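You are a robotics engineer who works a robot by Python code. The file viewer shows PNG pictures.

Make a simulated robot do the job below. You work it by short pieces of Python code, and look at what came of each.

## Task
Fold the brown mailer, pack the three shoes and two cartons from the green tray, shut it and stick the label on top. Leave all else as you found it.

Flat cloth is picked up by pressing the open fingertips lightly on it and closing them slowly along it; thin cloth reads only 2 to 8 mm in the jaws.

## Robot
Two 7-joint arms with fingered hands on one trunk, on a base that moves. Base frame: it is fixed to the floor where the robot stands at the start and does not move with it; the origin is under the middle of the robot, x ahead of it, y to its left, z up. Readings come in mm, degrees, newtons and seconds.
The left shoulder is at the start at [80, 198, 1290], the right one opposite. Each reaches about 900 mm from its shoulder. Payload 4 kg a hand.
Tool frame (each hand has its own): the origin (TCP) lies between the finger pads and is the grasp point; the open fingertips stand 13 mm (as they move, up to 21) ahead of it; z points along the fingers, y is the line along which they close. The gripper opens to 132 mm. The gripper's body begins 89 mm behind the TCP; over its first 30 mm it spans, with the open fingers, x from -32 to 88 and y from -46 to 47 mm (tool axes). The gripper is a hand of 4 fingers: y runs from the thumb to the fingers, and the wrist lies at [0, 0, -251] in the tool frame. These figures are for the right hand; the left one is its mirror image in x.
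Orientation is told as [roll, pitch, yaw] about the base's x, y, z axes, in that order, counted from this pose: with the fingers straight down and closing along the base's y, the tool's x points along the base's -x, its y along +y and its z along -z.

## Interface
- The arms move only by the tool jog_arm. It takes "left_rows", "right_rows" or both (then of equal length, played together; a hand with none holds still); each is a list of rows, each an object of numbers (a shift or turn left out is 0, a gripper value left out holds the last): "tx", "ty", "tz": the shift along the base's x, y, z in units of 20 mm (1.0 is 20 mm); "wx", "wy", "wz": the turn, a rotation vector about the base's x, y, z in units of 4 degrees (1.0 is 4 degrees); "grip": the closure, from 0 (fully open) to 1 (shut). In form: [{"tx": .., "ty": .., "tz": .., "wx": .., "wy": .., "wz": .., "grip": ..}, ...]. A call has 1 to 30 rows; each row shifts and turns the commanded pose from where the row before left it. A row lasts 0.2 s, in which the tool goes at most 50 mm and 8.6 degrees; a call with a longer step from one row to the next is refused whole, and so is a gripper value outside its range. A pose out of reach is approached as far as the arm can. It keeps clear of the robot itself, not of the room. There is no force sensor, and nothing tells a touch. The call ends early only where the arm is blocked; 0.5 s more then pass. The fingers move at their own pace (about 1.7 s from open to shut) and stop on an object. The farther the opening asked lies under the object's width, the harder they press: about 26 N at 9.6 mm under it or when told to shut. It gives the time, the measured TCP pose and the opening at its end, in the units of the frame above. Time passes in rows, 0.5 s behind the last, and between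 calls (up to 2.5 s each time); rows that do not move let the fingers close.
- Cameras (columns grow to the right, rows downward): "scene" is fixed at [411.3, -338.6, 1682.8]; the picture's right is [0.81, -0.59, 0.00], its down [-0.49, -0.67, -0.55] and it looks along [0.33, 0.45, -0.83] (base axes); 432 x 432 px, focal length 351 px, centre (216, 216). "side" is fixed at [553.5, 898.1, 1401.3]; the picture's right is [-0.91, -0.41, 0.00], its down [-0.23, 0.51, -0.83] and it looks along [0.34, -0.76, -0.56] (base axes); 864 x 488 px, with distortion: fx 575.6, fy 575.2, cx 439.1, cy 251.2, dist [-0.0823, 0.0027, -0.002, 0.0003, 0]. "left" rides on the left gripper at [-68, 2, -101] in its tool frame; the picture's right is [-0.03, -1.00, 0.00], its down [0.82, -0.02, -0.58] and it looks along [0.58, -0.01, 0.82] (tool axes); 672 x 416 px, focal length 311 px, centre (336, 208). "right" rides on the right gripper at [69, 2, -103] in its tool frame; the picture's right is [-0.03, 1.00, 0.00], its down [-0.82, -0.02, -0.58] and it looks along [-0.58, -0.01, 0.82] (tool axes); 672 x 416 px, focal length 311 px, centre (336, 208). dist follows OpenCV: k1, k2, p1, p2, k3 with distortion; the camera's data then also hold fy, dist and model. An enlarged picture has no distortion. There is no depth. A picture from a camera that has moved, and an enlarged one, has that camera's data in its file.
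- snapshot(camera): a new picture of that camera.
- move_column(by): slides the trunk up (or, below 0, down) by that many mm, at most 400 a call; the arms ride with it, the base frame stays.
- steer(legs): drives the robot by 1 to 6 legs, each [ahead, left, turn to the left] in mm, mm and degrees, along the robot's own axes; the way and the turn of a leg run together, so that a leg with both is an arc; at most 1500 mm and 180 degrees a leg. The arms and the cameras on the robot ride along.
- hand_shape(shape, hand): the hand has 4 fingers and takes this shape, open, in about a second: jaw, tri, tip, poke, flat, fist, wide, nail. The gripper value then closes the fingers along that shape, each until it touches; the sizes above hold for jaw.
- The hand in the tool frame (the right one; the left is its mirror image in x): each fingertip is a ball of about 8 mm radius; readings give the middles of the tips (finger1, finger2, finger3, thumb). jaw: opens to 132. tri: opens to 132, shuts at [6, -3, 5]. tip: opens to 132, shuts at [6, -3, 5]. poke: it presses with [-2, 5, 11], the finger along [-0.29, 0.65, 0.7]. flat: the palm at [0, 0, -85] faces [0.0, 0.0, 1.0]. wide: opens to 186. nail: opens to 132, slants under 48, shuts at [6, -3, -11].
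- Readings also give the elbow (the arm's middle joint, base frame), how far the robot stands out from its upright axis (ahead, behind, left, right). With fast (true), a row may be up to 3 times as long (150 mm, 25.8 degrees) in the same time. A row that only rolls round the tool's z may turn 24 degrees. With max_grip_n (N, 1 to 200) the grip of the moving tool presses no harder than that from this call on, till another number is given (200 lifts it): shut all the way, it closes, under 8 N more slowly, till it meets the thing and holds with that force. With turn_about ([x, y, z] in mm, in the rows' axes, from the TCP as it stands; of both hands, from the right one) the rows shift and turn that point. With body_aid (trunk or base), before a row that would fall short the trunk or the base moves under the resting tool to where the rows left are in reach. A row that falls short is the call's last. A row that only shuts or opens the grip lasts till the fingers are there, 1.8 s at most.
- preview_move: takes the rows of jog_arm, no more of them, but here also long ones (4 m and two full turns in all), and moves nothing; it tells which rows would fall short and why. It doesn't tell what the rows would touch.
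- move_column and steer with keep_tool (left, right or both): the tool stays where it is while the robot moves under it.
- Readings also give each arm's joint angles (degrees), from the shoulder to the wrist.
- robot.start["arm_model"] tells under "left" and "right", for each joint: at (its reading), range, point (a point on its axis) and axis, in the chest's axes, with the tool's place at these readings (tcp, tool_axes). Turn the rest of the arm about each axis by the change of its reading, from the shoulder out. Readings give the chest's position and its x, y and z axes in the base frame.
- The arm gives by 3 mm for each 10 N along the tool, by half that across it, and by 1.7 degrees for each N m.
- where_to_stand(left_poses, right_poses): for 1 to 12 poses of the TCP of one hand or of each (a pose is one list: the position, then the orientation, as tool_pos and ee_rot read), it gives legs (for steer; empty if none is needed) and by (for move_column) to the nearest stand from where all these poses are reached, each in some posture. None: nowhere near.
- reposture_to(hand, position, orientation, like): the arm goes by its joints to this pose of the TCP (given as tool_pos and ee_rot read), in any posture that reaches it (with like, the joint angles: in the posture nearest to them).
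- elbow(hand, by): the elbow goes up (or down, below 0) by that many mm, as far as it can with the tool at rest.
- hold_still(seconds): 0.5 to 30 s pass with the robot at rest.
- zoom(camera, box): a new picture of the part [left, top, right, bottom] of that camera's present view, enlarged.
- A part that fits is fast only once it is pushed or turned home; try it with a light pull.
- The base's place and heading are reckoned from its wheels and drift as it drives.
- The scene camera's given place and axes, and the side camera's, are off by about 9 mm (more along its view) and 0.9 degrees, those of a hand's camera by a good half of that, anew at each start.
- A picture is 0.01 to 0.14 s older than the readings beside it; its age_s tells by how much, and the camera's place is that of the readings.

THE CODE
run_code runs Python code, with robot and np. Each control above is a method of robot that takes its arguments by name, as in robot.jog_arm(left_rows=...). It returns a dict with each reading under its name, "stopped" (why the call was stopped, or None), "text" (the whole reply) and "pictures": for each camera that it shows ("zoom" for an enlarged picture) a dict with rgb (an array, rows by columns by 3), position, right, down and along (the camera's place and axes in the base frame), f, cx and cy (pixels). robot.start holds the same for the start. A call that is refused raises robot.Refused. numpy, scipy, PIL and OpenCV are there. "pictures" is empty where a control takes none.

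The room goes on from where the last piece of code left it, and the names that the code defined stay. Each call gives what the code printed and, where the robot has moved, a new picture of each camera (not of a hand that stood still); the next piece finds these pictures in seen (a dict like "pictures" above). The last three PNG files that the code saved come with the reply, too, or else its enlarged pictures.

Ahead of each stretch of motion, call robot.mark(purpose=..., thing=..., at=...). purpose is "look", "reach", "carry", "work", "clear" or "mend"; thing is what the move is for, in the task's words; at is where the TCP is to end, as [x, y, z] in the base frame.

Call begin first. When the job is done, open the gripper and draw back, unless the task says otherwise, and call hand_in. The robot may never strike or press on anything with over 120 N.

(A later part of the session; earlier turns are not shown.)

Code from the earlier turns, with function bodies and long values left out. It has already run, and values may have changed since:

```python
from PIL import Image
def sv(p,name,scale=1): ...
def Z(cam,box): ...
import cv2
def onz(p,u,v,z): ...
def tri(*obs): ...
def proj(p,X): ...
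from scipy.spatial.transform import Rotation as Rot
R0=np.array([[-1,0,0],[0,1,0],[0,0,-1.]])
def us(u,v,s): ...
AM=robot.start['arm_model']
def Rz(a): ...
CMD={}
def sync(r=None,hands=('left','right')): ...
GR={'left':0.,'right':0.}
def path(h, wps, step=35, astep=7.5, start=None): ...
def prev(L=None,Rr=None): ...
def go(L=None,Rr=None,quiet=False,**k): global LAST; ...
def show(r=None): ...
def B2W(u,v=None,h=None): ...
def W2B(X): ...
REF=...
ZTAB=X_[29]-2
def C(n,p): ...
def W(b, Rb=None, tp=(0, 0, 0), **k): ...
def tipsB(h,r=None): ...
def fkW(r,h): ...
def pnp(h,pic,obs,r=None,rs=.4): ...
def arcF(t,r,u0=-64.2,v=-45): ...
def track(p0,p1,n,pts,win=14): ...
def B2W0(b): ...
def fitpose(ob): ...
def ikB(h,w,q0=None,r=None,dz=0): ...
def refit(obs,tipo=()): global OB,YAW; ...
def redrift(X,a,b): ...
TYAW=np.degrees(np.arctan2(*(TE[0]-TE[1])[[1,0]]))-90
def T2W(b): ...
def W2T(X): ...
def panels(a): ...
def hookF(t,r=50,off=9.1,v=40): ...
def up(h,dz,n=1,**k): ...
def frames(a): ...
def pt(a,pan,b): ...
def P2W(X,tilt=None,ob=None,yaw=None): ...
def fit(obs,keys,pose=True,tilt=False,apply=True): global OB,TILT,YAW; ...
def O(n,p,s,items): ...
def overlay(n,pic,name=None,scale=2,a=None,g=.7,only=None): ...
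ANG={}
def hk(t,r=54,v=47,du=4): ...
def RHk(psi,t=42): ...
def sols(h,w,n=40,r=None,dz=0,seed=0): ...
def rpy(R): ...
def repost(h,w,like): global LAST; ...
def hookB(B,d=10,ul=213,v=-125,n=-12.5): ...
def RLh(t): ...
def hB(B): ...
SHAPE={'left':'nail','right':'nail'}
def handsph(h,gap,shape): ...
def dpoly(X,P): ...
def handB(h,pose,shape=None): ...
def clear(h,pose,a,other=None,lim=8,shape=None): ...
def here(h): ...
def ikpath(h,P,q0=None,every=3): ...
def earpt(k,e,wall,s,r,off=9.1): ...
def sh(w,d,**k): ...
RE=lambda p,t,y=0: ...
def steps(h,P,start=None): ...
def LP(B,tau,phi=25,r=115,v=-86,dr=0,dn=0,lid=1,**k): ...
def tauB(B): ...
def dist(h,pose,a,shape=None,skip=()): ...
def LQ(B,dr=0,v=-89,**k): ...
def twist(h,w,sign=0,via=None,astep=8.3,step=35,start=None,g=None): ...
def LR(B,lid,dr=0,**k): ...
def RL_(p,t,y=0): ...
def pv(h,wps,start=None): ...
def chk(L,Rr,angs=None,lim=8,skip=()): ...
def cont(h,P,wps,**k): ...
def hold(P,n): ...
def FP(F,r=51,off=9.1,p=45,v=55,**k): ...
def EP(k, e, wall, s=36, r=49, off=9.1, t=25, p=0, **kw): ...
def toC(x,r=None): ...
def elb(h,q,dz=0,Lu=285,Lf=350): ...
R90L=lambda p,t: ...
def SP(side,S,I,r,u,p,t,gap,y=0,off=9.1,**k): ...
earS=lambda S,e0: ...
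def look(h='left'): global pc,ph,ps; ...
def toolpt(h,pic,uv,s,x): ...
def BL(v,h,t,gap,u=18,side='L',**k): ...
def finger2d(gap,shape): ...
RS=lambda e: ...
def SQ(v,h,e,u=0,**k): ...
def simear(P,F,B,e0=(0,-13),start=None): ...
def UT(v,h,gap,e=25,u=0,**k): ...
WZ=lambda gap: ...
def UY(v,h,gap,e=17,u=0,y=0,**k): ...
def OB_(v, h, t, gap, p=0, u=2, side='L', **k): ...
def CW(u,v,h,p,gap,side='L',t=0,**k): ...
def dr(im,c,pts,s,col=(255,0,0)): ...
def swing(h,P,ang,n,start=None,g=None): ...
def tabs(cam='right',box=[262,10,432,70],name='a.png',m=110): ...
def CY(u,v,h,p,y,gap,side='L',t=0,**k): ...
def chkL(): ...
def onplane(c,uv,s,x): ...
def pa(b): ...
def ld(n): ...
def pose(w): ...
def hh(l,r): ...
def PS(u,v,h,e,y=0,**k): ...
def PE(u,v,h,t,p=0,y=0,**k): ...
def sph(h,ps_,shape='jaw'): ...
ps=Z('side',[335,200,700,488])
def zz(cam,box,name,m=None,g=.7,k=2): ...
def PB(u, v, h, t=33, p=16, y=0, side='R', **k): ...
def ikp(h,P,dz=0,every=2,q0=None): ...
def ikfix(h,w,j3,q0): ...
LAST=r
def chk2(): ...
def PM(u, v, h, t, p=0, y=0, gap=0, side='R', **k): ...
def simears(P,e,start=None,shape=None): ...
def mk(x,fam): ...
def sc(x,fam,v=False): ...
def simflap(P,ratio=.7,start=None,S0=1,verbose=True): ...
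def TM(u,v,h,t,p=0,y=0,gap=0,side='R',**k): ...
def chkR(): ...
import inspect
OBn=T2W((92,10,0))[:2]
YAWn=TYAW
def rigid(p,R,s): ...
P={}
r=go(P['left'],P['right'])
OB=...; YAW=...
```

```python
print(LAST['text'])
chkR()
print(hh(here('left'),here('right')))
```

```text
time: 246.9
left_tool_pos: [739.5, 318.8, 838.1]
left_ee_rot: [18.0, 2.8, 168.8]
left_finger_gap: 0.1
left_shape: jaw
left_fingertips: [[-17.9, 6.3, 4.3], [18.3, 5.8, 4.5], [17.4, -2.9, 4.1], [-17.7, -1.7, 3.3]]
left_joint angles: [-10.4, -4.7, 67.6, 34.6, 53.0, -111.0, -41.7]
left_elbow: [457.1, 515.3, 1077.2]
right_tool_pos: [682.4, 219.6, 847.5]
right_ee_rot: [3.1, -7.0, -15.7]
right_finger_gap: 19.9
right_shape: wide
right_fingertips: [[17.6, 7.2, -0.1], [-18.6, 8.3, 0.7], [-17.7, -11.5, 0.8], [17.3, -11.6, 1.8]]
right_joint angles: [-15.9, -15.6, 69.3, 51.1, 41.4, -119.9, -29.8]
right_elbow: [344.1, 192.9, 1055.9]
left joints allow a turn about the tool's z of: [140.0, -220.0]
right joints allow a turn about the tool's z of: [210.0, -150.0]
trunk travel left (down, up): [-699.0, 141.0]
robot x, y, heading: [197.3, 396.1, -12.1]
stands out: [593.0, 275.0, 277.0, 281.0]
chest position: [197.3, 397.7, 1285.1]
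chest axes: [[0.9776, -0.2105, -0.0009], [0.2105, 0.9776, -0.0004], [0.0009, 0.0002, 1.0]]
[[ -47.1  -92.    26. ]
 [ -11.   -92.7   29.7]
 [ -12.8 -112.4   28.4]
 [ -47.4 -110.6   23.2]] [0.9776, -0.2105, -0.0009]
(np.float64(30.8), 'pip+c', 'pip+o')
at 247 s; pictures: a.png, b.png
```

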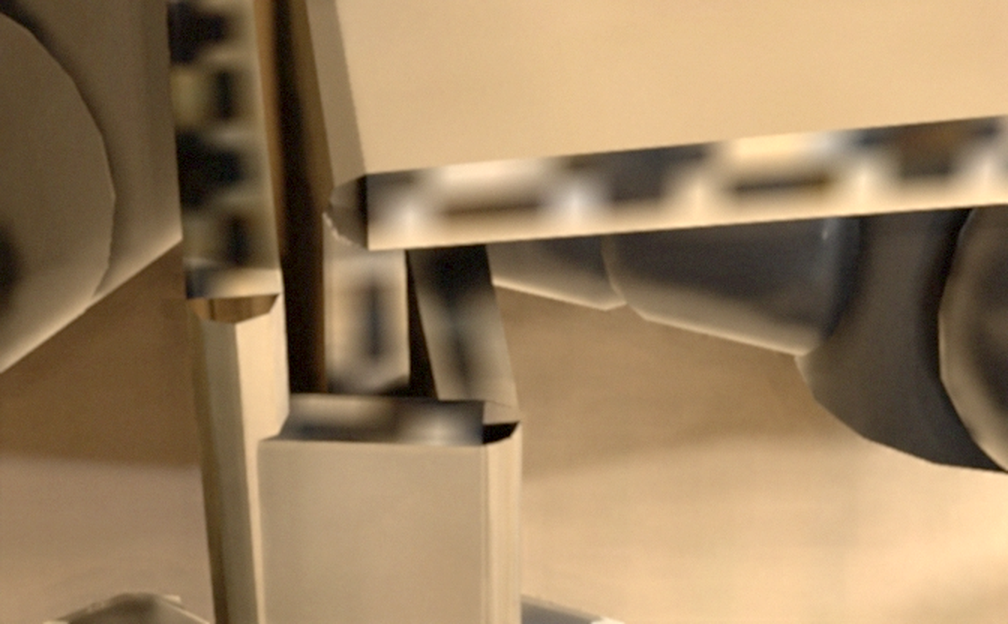

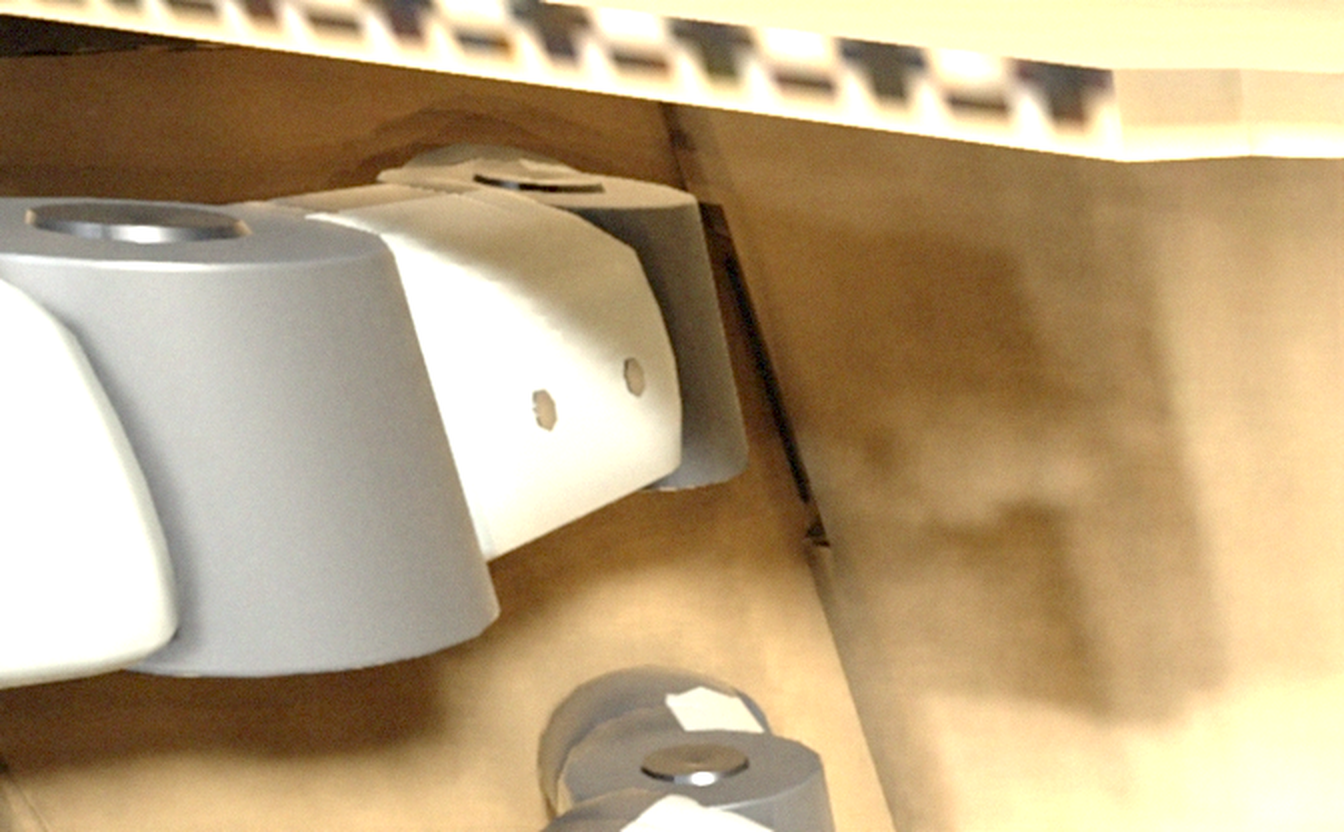

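```python
p,R=CMD['right']
robot.mark(purpose='clear',thing='right inner wall of the mailer',at=(p+[0,0,-2]).tolist())
r=go(None,[(p+np.array([0,0,-1.5]),R,1-14/186),(p+np.array([0,0,-2.]),R,1-34/186),(p+np.array([0,0,-2.]),R,1-34/186)])
chkR()
```

```text
left B [ 3.   9.5 19.7] err [-1.3  1.6  1.3] aerr 0.2 gap 0.1 q [-10, -5, 68, 35, 53, -111, -42]
right B [ -33.  -102.5   21.3] err [ 2.3 -0.9 -1.2] aerr 0.1 gap 33.4 q [-16, -16, 69, 52, 41, -119, -30]
t 249.3 chest z 1285.5
[[ -49.9  -76.2   15.2]
 [ -13.   -78.2   19.9]
 [ -15.5 -128.3   16.8]
 [ -51.5 -126.1   12.8]] [0.9776, -0.2105, -0.0021]
at 249 s; pictures: scene, right, side, a.png, b.png
```

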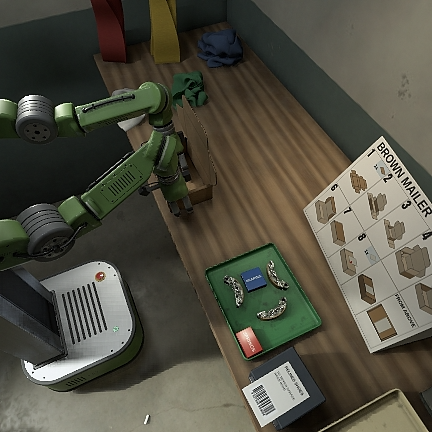

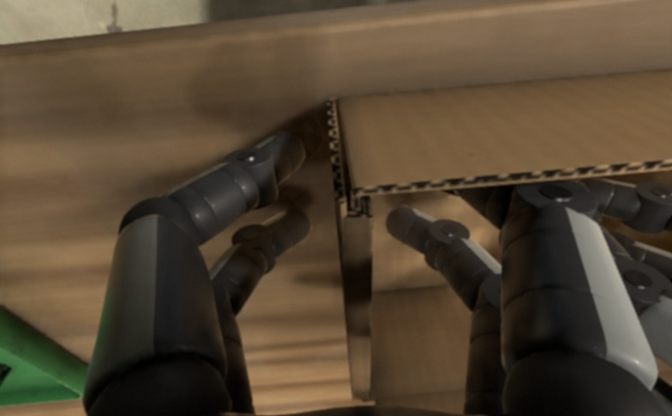

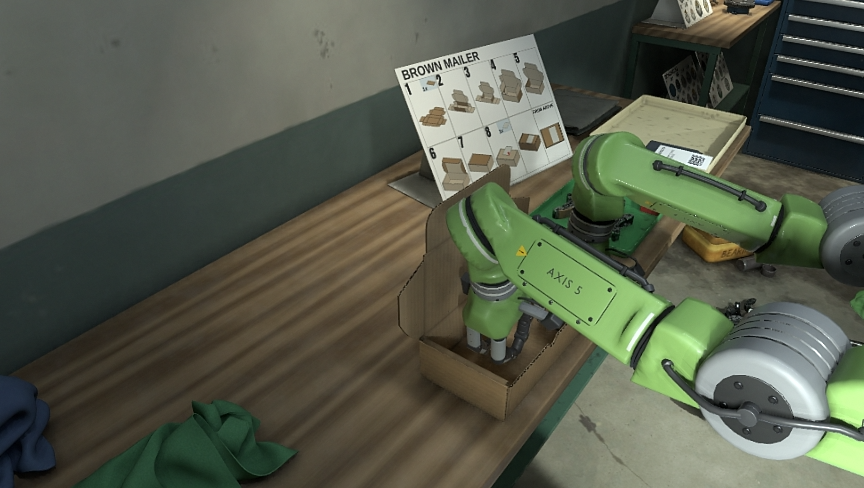

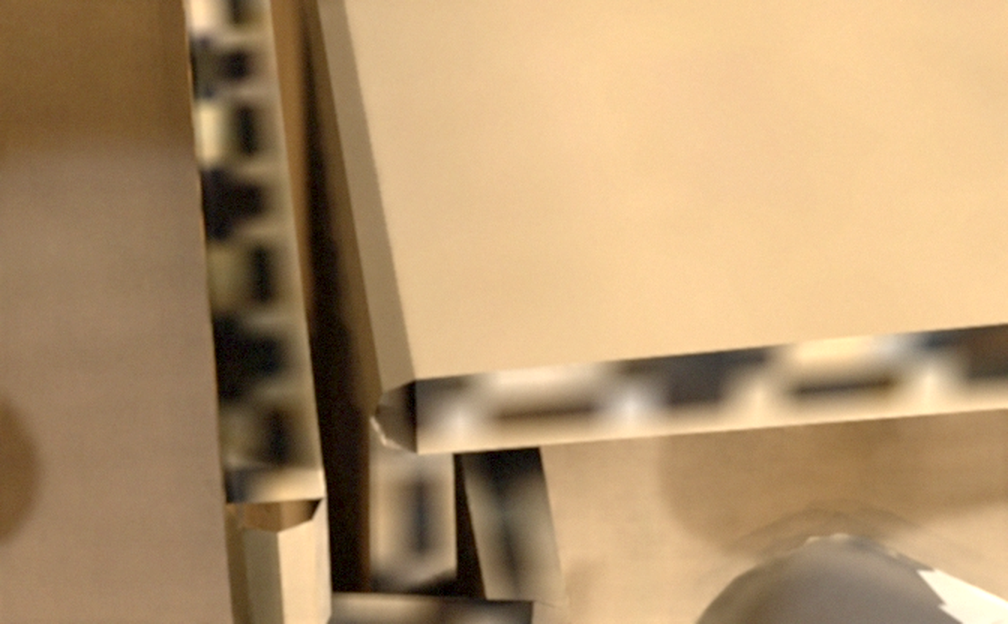

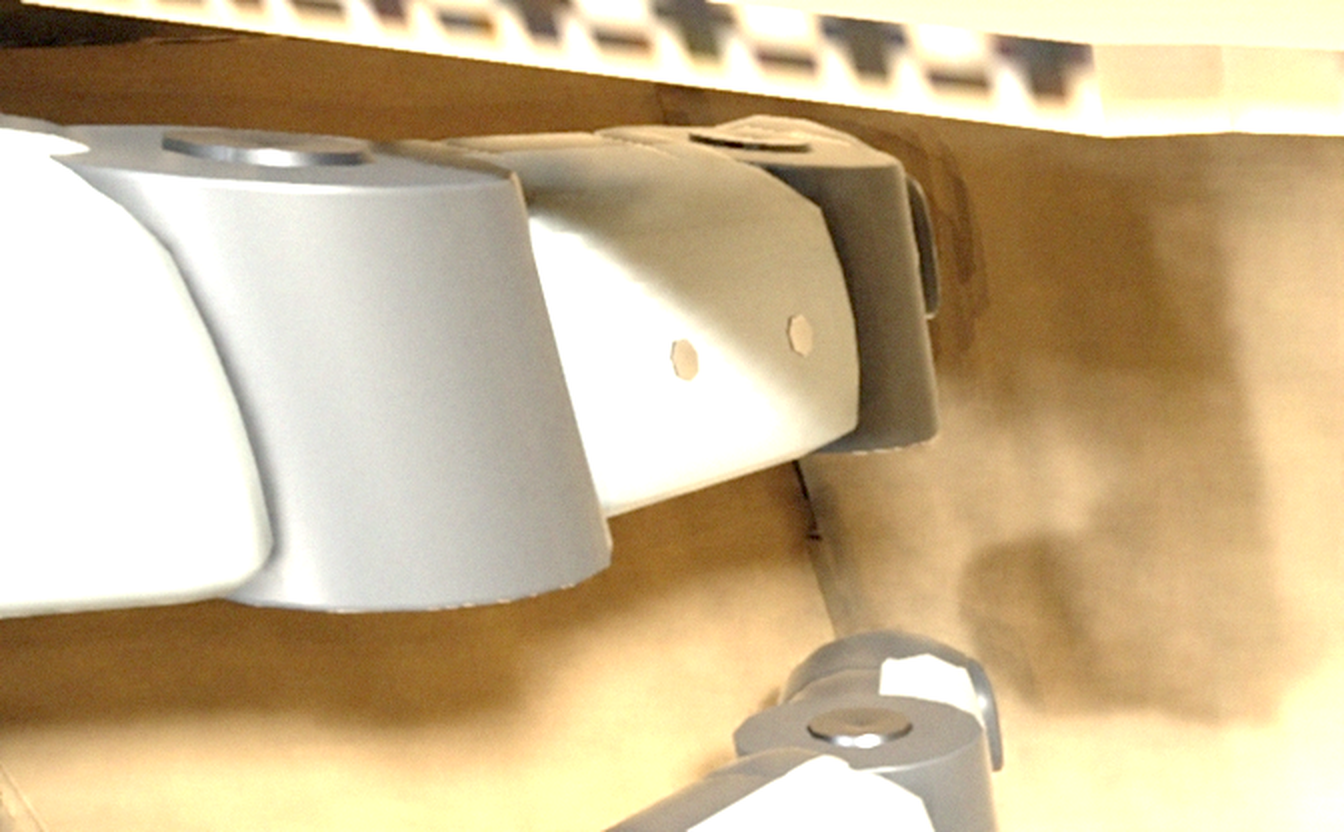

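```python
t1=Z('scene',[215,250,305,340]);sv(t1,'a.png',2.5) if False else None
def S(p,name,k=2,g=.8):
    im=p['rgb'].astype(float);m=np.percentile(im,99.7);im=np.clip(im/m,0,1)**g*255
    Image.fromarray(im.astype(np.uint8)).resize((int(im.shape[1]*k),int(im.shape[0]*k)),Image.LANCZOS).save(name)
t1=Z('scene',[218,256,294,332]);S(t1,'a.png',2.5)
sh1=Z('side',[395,30,575,210]);S(sh1,'b.png',2.5)
sh2=Z('scene',[300,130,432,360]);S(sh2,'c.png',2.5)
print(t1['rgb'].shape,sh1['rgb'].shape,sh2['rgb'].shape)
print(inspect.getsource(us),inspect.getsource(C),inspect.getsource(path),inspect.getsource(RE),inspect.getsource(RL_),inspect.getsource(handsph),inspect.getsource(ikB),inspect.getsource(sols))
```

```text
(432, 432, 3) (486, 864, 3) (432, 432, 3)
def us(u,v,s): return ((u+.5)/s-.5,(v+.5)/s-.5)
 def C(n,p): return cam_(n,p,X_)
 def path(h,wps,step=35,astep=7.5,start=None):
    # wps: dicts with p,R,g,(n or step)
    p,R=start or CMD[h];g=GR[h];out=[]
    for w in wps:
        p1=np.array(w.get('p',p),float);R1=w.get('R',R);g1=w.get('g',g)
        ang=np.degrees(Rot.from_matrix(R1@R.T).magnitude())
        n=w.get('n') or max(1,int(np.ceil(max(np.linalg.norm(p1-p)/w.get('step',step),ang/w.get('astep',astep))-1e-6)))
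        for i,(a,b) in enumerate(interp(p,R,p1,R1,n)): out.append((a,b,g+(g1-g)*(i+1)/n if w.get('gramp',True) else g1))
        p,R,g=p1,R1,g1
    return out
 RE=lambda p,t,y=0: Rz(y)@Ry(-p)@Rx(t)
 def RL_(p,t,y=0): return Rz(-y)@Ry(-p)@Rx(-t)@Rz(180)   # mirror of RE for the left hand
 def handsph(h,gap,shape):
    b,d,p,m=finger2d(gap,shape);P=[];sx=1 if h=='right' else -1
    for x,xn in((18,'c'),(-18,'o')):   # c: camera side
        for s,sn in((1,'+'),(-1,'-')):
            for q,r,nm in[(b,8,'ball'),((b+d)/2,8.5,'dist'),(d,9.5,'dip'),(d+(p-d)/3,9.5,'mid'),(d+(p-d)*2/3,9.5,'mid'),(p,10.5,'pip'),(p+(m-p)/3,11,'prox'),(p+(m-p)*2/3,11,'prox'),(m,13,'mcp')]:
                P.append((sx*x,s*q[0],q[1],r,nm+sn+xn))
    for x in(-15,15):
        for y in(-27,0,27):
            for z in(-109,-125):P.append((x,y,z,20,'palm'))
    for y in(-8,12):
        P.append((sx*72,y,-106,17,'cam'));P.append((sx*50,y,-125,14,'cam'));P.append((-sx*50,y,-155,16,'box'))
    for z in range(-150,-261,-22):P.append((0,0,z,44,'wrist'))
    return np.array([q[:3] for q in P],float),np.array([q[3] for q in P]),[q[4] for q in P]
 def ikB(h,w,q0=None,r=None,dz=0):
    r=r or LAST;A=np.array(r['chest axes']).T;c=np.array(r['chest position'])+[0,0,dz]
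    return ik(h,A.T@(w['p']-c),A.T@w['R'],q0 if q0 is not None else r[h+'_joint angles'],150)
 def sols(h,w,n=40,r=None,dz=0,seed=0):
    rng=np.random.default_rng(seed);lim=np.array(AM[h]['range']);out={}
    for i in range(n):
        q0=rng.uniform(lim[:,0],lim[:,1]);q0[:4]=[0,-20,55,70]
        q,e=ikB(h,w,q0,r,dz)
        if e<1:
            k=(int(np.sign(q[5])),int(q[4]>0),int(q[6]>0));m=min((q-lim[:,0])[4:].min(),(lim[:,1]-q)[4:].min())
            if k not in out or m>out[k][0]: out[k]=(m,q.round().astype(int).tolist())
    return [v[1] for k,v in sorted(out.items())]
at 249 s; pictures: a.png, c.png
```

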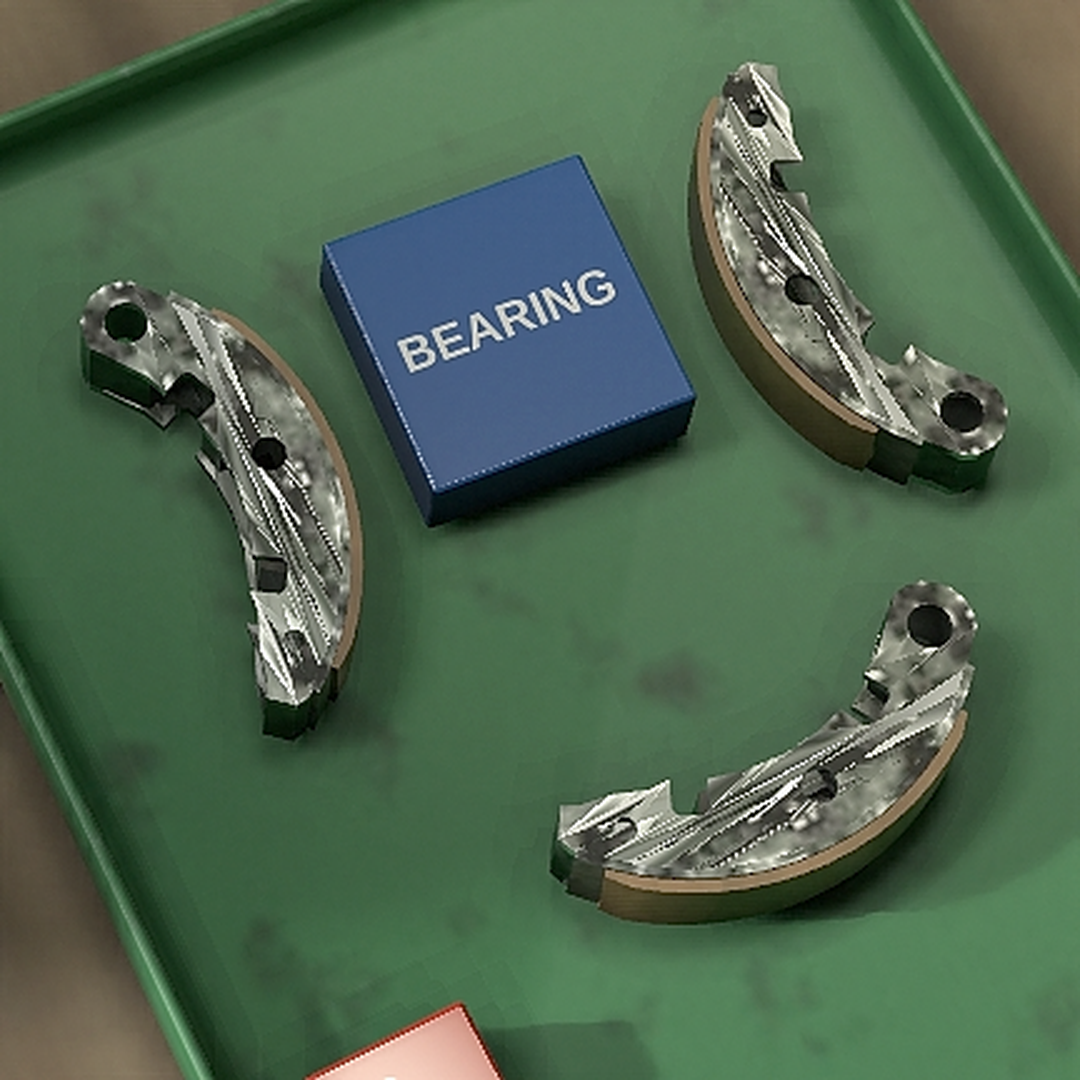

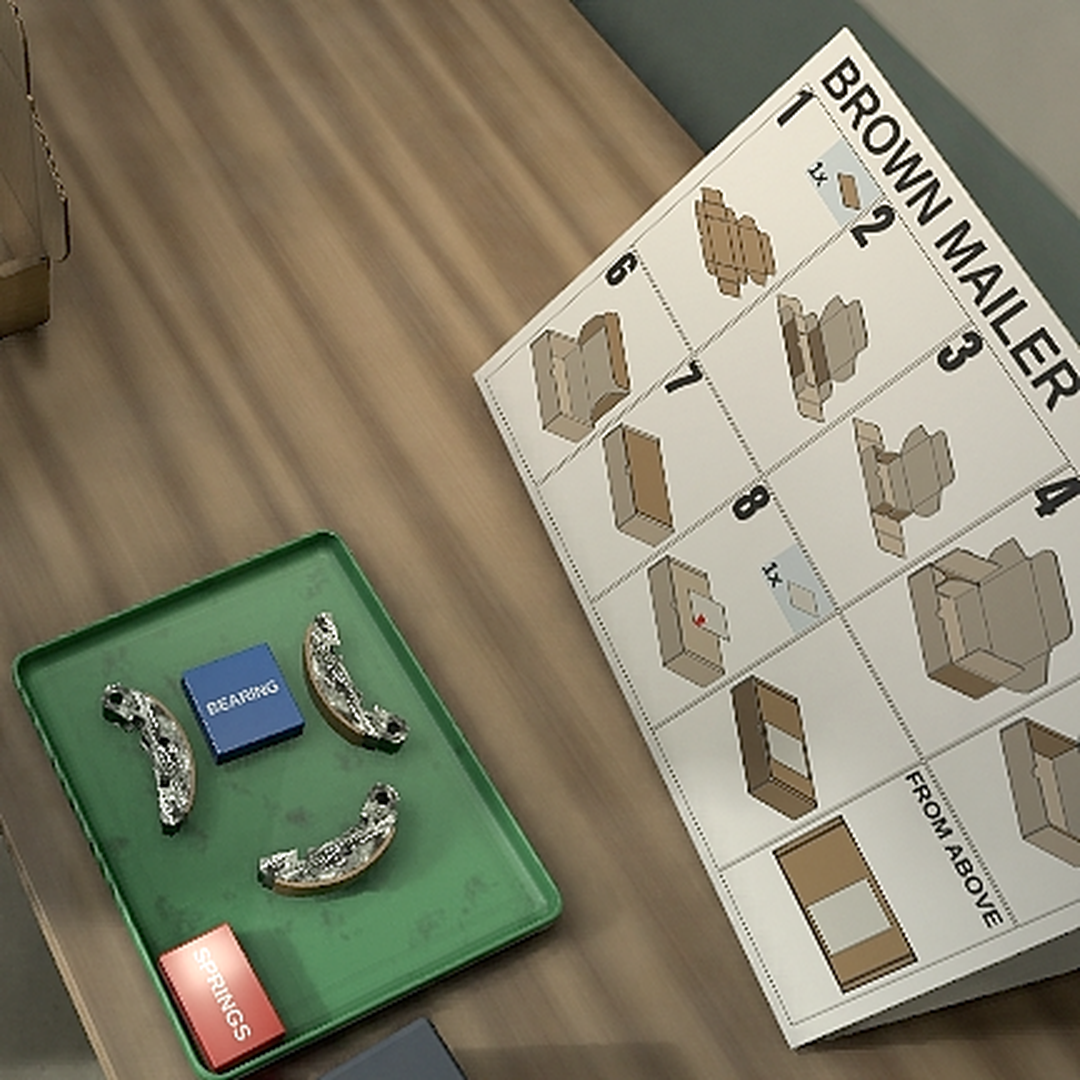

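```python
def rect(n,pic,u0,u1,v0,v1,h,name,s=4,g=.8,grid=10,F=None,polys=()):
    # top view: up = +u, left = +v
    F=F or T2W;p=C(n,pic)
    U,V=np.meshgrid(np.arange(u1,u0,-1/s),np.arange(v1,v0,-1/s),indexing='ij')
    o=F((0,0,0));ex=F((1,0,0))-o;ey=F((0,1,0))-o
    X=o+U.reshape(-1,1)*ex+V.reshape(-1,1)*ey+np.array([0,0,h])
    q=proj(p,X).reshape(U.shape+(2,)).astype(np.float32)
    im=pic['rgb'].astype(float);im=(np.clip(im/np.percentile(im,99.7),0,1)**g*255).astype(np.uint8)
    out=cv2.remap(im,q[...,0],q[...,1],cv2.INTER_CUBIC)
    if grid:
        ov=out.copy()
        for u in range(int(np.ceil(u0/grid))*grid,int(u1)+1,grid):
            y=int(round((u1-u)*s));cv2.line(ov,(0,y),(out.shape[1],y),(255,255,0),1)
        for v in range(int(np.ceil(v0/grid))*grid,int(v1)+1,grid):
            x=int(round((v1-v)*s));cv2.line(ov,(x,0),(x,out.shape[0]),(255,255,0),1)
        out=cv2.addWeighted(ov,.3,out,.7,0)
        for u in range(int(np.ceil(u0/grid/2))*grid*2,int(u1)+1,grid*2): cv2.putText(out,str(u),(2,int((u1-u)*s)+4),0,.45,(255,255,255),1,cv2.LINE_AA)
        for v in range(int(np.ceil(v0/grid/2))*grid*2,int(v1)+1,grid*2): cv2.putText(out,str(v),(int((v1-v)*s)-18,12),0,.45,(255,255,255),1,cv2.LINE_AA)
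    for P in polys:
        P=np.array(P,float);cv2.polylines(out,[(np.c_[(v1-P[:,1])*s,(u1-P[:,0])*s]*16).round().astype(np.int32)],True,(255,0,0),1,cv2.LINE_AA,4)
    if name: Image.fromarray(out).save(name)
    return out
t2=Z('scene',[200,236,328,364])
rect('scene',t1,50,250,-530,-330,22.5,'a.png',s=6)
rect('scene',t2,10,280,-590,-300,21,'b.png',s=4)
print(W2T(C('scene',t1)['position']),W2T(C('side',ps)['position']))
print([(k,v.keys() if hasattr(v,'keys') else None) for k,v in REF.items()][:3],list(REF.keys()))
rect('side',REF['tray_sd'],10,280,-590,-300,21,'c.png',s=4)
```

```text
[ -78.  -685.9  864.9] [-189.1  553.   579.1]
[('tray_sc', dict_keys(['position', 'right', 'down', 'along', 'f', 'cx', 'cy', 'age_s', 'rgb'])), ('tray_sd', dict_keys(['position', 'right', 'down', 'along', 'f', 'cx', 'cy', 'age_s', 'rgb'])), ('lab_sc', dict_keys(['position', 'right', 'down', 'along', 'f', 'cx', 'cy', 'age_s', 'rgb']))] ['tray_sc', 'tray_sd', 'lab_sc', 'lab_sd', 'shoeA_sc', 'shoeB_sc']
at 249 s; pictures: a.png, b.png, c.png
```

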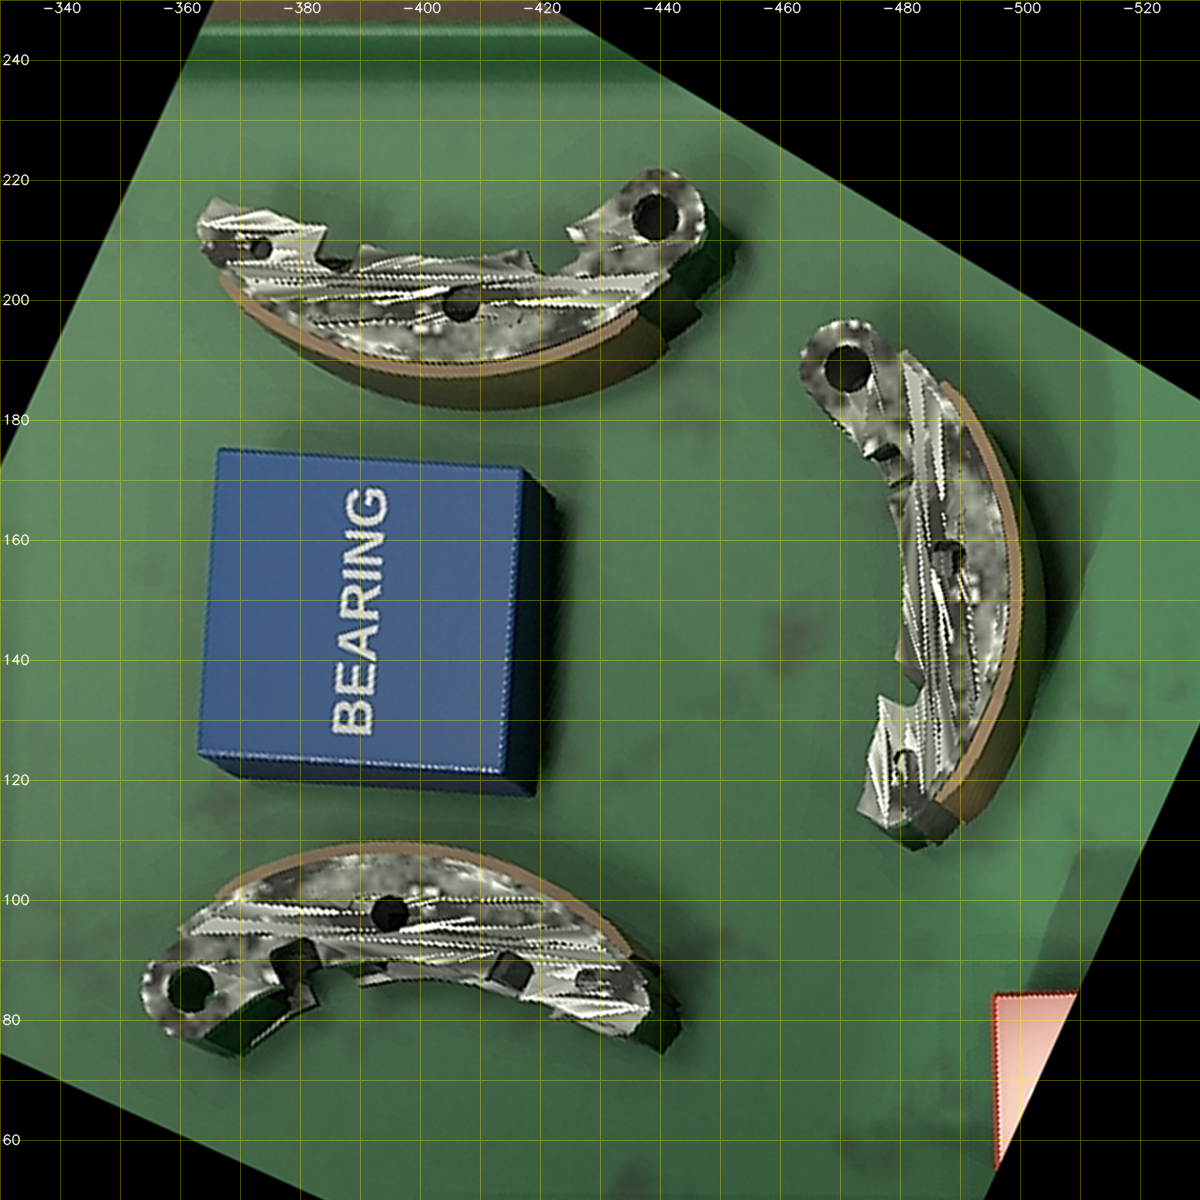

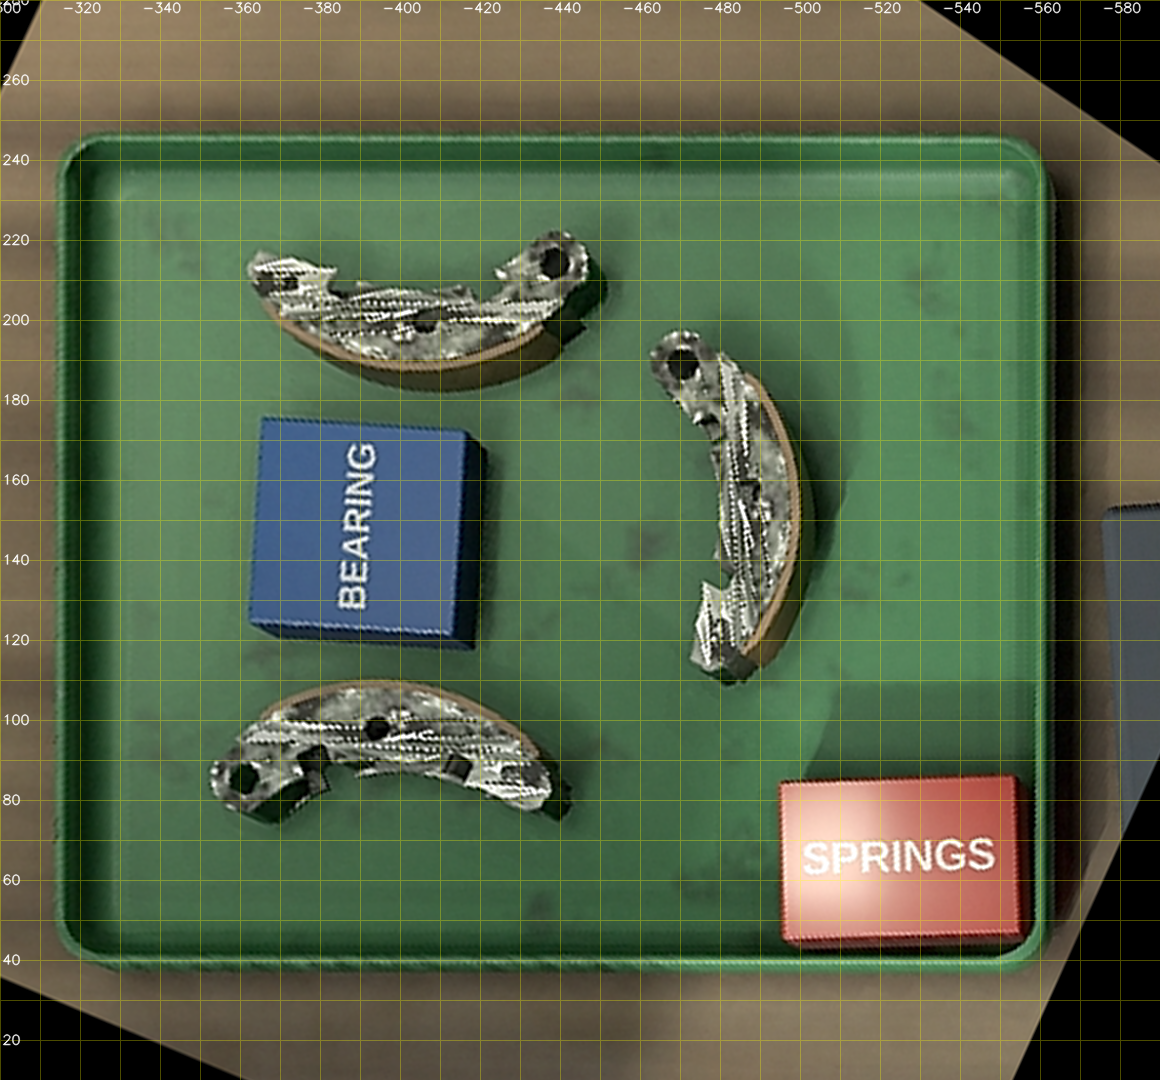

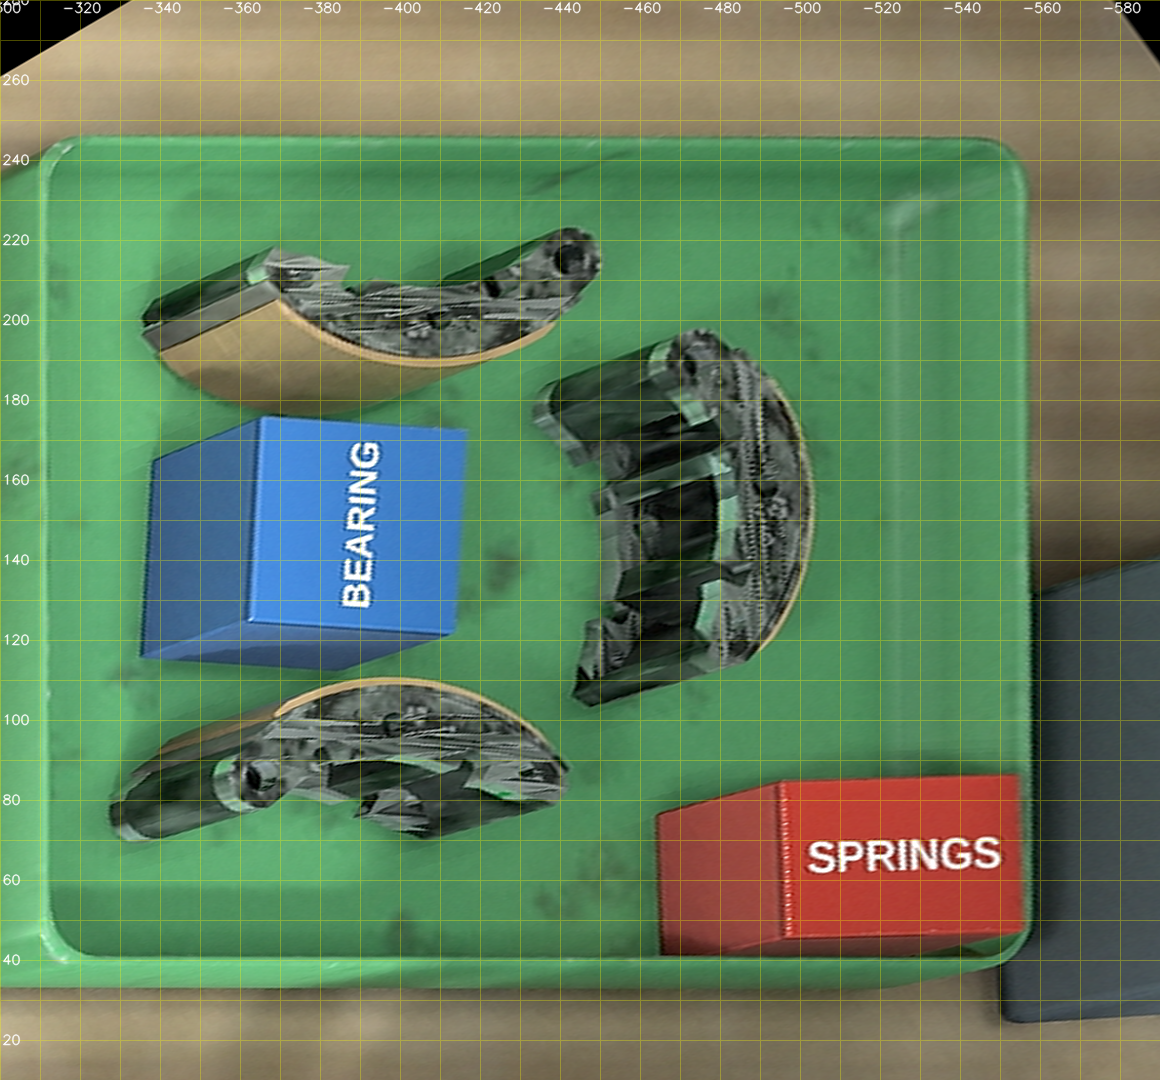

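```python
for sh_ in('jaw','nail'):
  for g in(0,21,28,39,46,51,58,66,85,100):
    print(sh_,g,[np.round(x).astype(int).tolist() for x in finger2d(g,sh_)])
print(AM['right']['range'],AM['left']['range'])
ps=Z('side',[335,200,700,488]);pc=Z('scene',[105,100,275,270]);S(ps,'a.png',1.5);S(pc,'b.png',2.5)
```

```text
jaw 0 [[8, 5], [20, -14], [38, -41], [33, -97]]
jaw 21 [[18, 5], [28, -14], [45, -42], [33, -97]]
jaw 28 [[22, 5], [31, -14], [48, -43], [33, -97]]
jaw 39 [[28, 5], [35, -15], [51, -44], [33, -97]]
jaw 46 [[31, 5], [38, -15], [53, -45], [33, -97]]
jaw 51 [[34, 5], [40, -15], [54, -45], [33, -97]]
jaw 58 [[37, 5], [42, -15], [55, -46], [33, -97]]
jaw 66 [[41, 5], [45, -16], [57, -47], [33, -97]]
jaw 85 [[50, 5], [52, -16], [61, -48], [33, -97]]
jaw 100 [[58, 5], [58, -17], [63, -50], [33, -97]]
nail 0 [[8, -11], [28, -19], [50, -44], [33, -97]]
nail 21 [[18, -11], [38, -19], [57, -46], [33, -97]]
nail 28 [[22, -11], [42, -19], [59, -47], [33, -97]]
nail 39 [[28, -11], [48, -19], [62, -49], [33, -97]]
nail 46 [[31, -11], [51, -19], [63, -50], [33, -97]]
nail 51 [[34, -7], [50, -18], [62, -49], [33, -97]]
nail 58 [[37, 2], [45, -16], [57, -47], [33, -97]]
nail 66 [[41, 5], [45, -16], [57, -47], [33, -97]]
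nail 85 [[50, 5], [52, -16], [61, -48], [33, -97]]
nail 100 [[58, 5], [58, -17], [63, -50], [33, -97]]
[[-107.0, 107.0], [-66.0, 124.0], [-26.0, 95.0], [2.0, 147.0], [-164.0, 164.0], [-164.0, 164.0], [-172.0, 172.0]] [[-107.0, 107.0], [-66.0, 124.0], [-26.0, 95.0], [2.0, 147.0], [-164.0, 164.0], [-164.0, 164.0], [-172.0, 172.0]]
at 249 s; pictures: a.png, b.png
```

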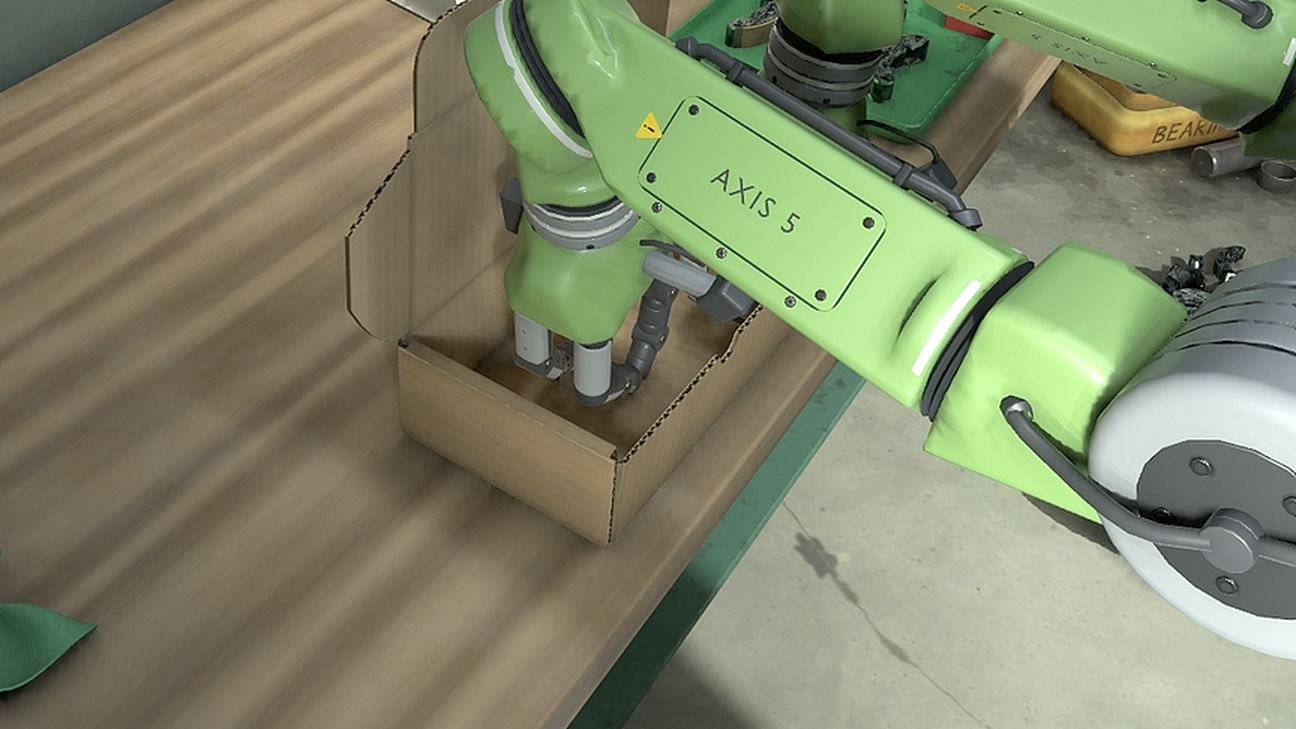

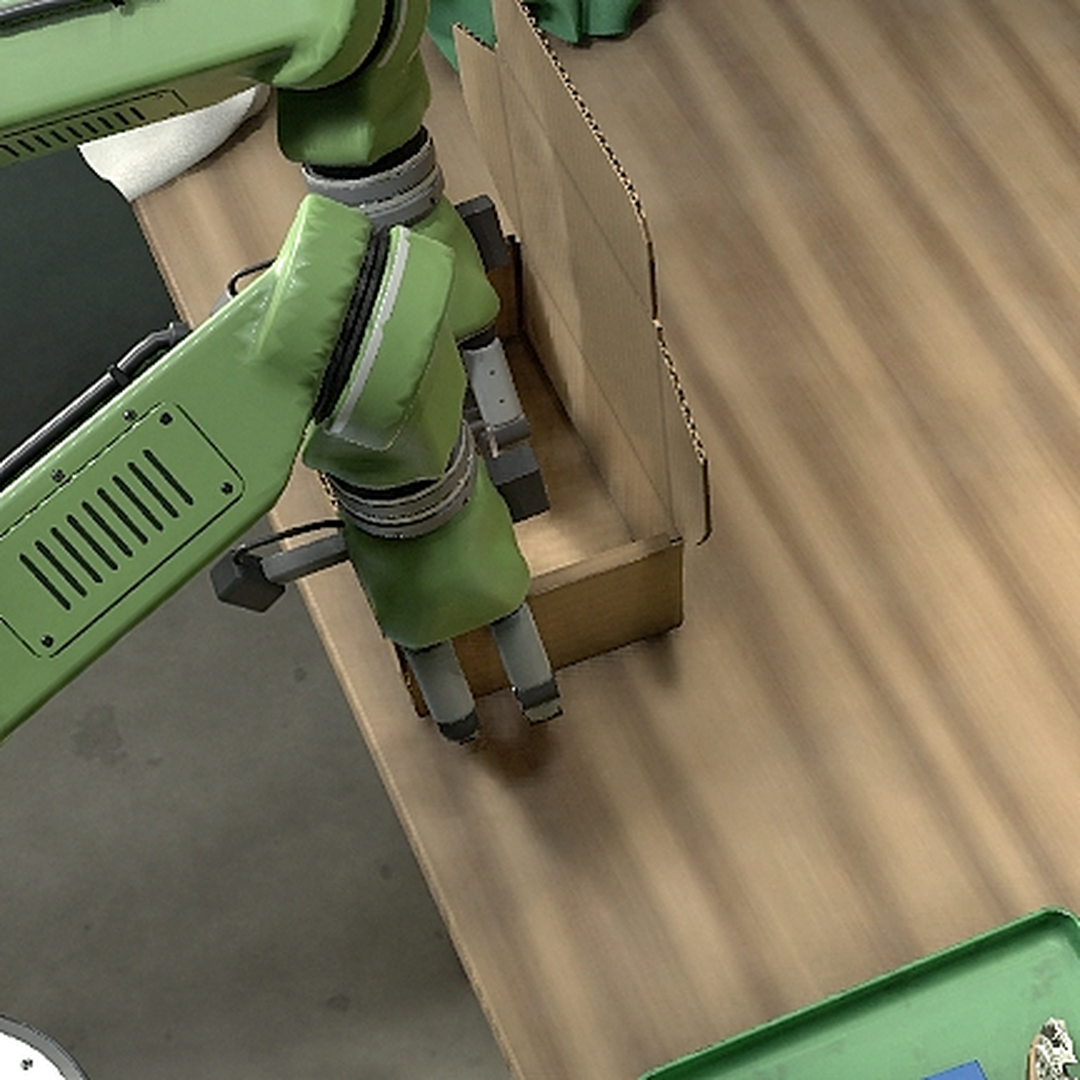

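```python
from scipy.spatial.transform import Slerp
def G(h,gap): return float(np.clip(1-gap/(186 if SHAPE[h]=='wide' else 132),0,1))
def WT(b,Rb,tp=(0,0,5),**k):
    R=Rz(TYAW)@Rb@R0
    return dict(p=T2W(b)-R@np.array(tp,float),R=R,**k)
def flow(h,wps,start=None,step=42,astep=7.8,n=None,ease=(.5,.4),rnd=30):
    # flowing path through waypoints (corners rounded by up to rnd mm), slow at both ends
    s0=start or here(h);K=[s0]
    for w in wps:K.append((np.array(w['p'],float),w['R'],w.get('g',K[-1][2])))
    D=[];N=40
    for a,b in zip(K[:-1],K[1:]):
        rv=Rot.from_matrix(b[1]@a[1].T).as_rotvec();D.append((b[0]-a[0],rv,b[2]-a[2]))
    def at(i,s): return K[i][0]+D[i][0]*s,Rot.from_rotvec(D[i][1]*s).as_matrix()@K[i][1],K[i][2]+D[i][2]*s
    Ln=[max(np.linalg.norm(d[0]),1e-6) for d in D];cut=[0]+[min(wps[i].get('r',rnd),Ln[i]*.5,Ln[i+1]*.5) for i in range(len(D)-1)]+[0];F=[s0]
    for i in range(len(D)):
        for s in np.linspace(cut[i]/Ln[i],1-cut[i+1]/Ln[i],N)[1:]:F.append(at(i,s))
        if i<len(D)-1 and cut[i+1]>0:
            A=at(i,1-cut[i+1]/Ln[i]);Bq=at(i+1,cut[i+1]/Ln[i+1]);M=K[i+1]
            ra=Rot.from_matrix(A[1]@M[1].T).as_rotvec();rb=Rot.from_matrix(Bq[1]@M[1].T).as_rotvec()
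            for s in np.linspace(0,1,N)[1:]:
                a,b=(1-s)**2,s*s;F.append((M[0]+a*(A[0]-M[0])+b*(Bq[0]-M[0]),Rot.from_rotvec(a*ra+b*rb).as_matrix()@M[1],M[2]+a*(A[2]-M[2])+b*(Bq[2]-M[2])))
    c=np.array([max(np.linalg.norm(b[0]-a[0])/step,np.degrees(Rot.from_matrix(b[1]@a[1].T).magnitude())/astep,1e-7) for a,b in zip(F[:-1],F[1:])]);cs=np.cumsum(c);T=cs[-1]
    sp=np.minimum(1,np.minimum(ease[0]+(1-ease[0])*cs/1.0,ease[1]+(1-ease[1])*(T-cs)/1.2));cs=np.r_[0,np.cumsum(c/sp)]
    n=max(n or 0,int(np.ceil(cs[-1])));out=[]
    for x in np.linspace(0,cs[-1],n+1)[1:]:
        j=min(np.searchsorted(cs,x),len(F)-1);s=(x-cs[j-1])/(cs[j]-cs[j-1]);a,b=F[j-1],F[j]
        out.append((a[0]+(b[0]-a[0])*s,Rot.from_rotvec(Rot.from_matrix(b[1]@a[1].T).as_rotvec()*s).as_matrix()@a[1],a[2]+(b[2]-a[2])*s))
    return out
def RSD(side,e=30,psi=0,cam=1,roll=0):
    # hand from the side, pointing inward, e deg down, psi deg toward the back; jaw along u; cam=1: camera up
    sg=1 if side=='L' else -1
    z=np.array([np.sin(np.radians(psi))*np.cos(np.radians(e)),-sg*np.cos(np.radians(psi))*np.cos(np.radians(e)),-np.sin(np.radians(e))])
    upv=np.array([0,0,1.])-z*z[2];upv/=np.linalg.norm(upv);x=upv*cam*(-1 if side=='L' else 1)
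    return np.c_[x,np.cross(z,x),z]@Rz(roll)@R0.T
for side,h,sg in(('L','left',1),('R','right',-1)):
  for cam in(1,-1):
    for e,psi,v in((30,30,150),(30,0,65),(40,0,65)):
        w=W((60,sg*v,135),RSD(side,e,psi,cam));print(side,cam,e,psi,sols(h,w,20))
print(LAST['left_joint angles'],LAST['right_joint angles'])
```

```text
L 1 30 30 [[22, -9, 85, 16, 91, -102, 36], [22, -9, 86, 14, -152, 101, 153]]
L 1 30 0 [[12, 22, 59, 5, 101, -123, 32]]
L 1 40 0 [[10, 19, 66, 5, 91, -121, 36]]
L -1 30 30 [[22, 18, 7, 89, 100, -118, -116], [22, -10, 82, 20, -152, 103, -26]]
L -1 30 0 [[12, 21, 45, 27, 107, -129, -136]]
L -1 40 0 [[10, 18, 59, 18, 95, -126, -138]]
R 1 30 30 [[15, -18, 87, 25, 87, -94, 39], [15, -18, 90, 19, -149, 93, 161]]
R 1 30 0 [[6, 17, 65, 5, 97, -114, 32], [6, 16, 64, 6, -158, 114, 137]]
R 1 40 0 [[3, 15, 71, 5, 87, -114, 36]]
R -1 30 30 [[15, 14, 8, 95, 92, -111, -114], [15, -18, 88, 24, -150, 94, -18]]
R -1 30 0 [[6, 19, 37, 44, 104, -124, -131], [6, 17, 65, 5, -158, 114, -44]]
R -1 40 0 [[3, 15, 52, 33, 94, -123, -130]]
[-10.3, -4.9, 67.9, 34.8, 53.1, -111.1, -41.7] [-15.9, -16.5, 69.1, 51.7, 41.1, -119.2, -30.2]
at 249 s; pictures: none, as the robot has not moved
```

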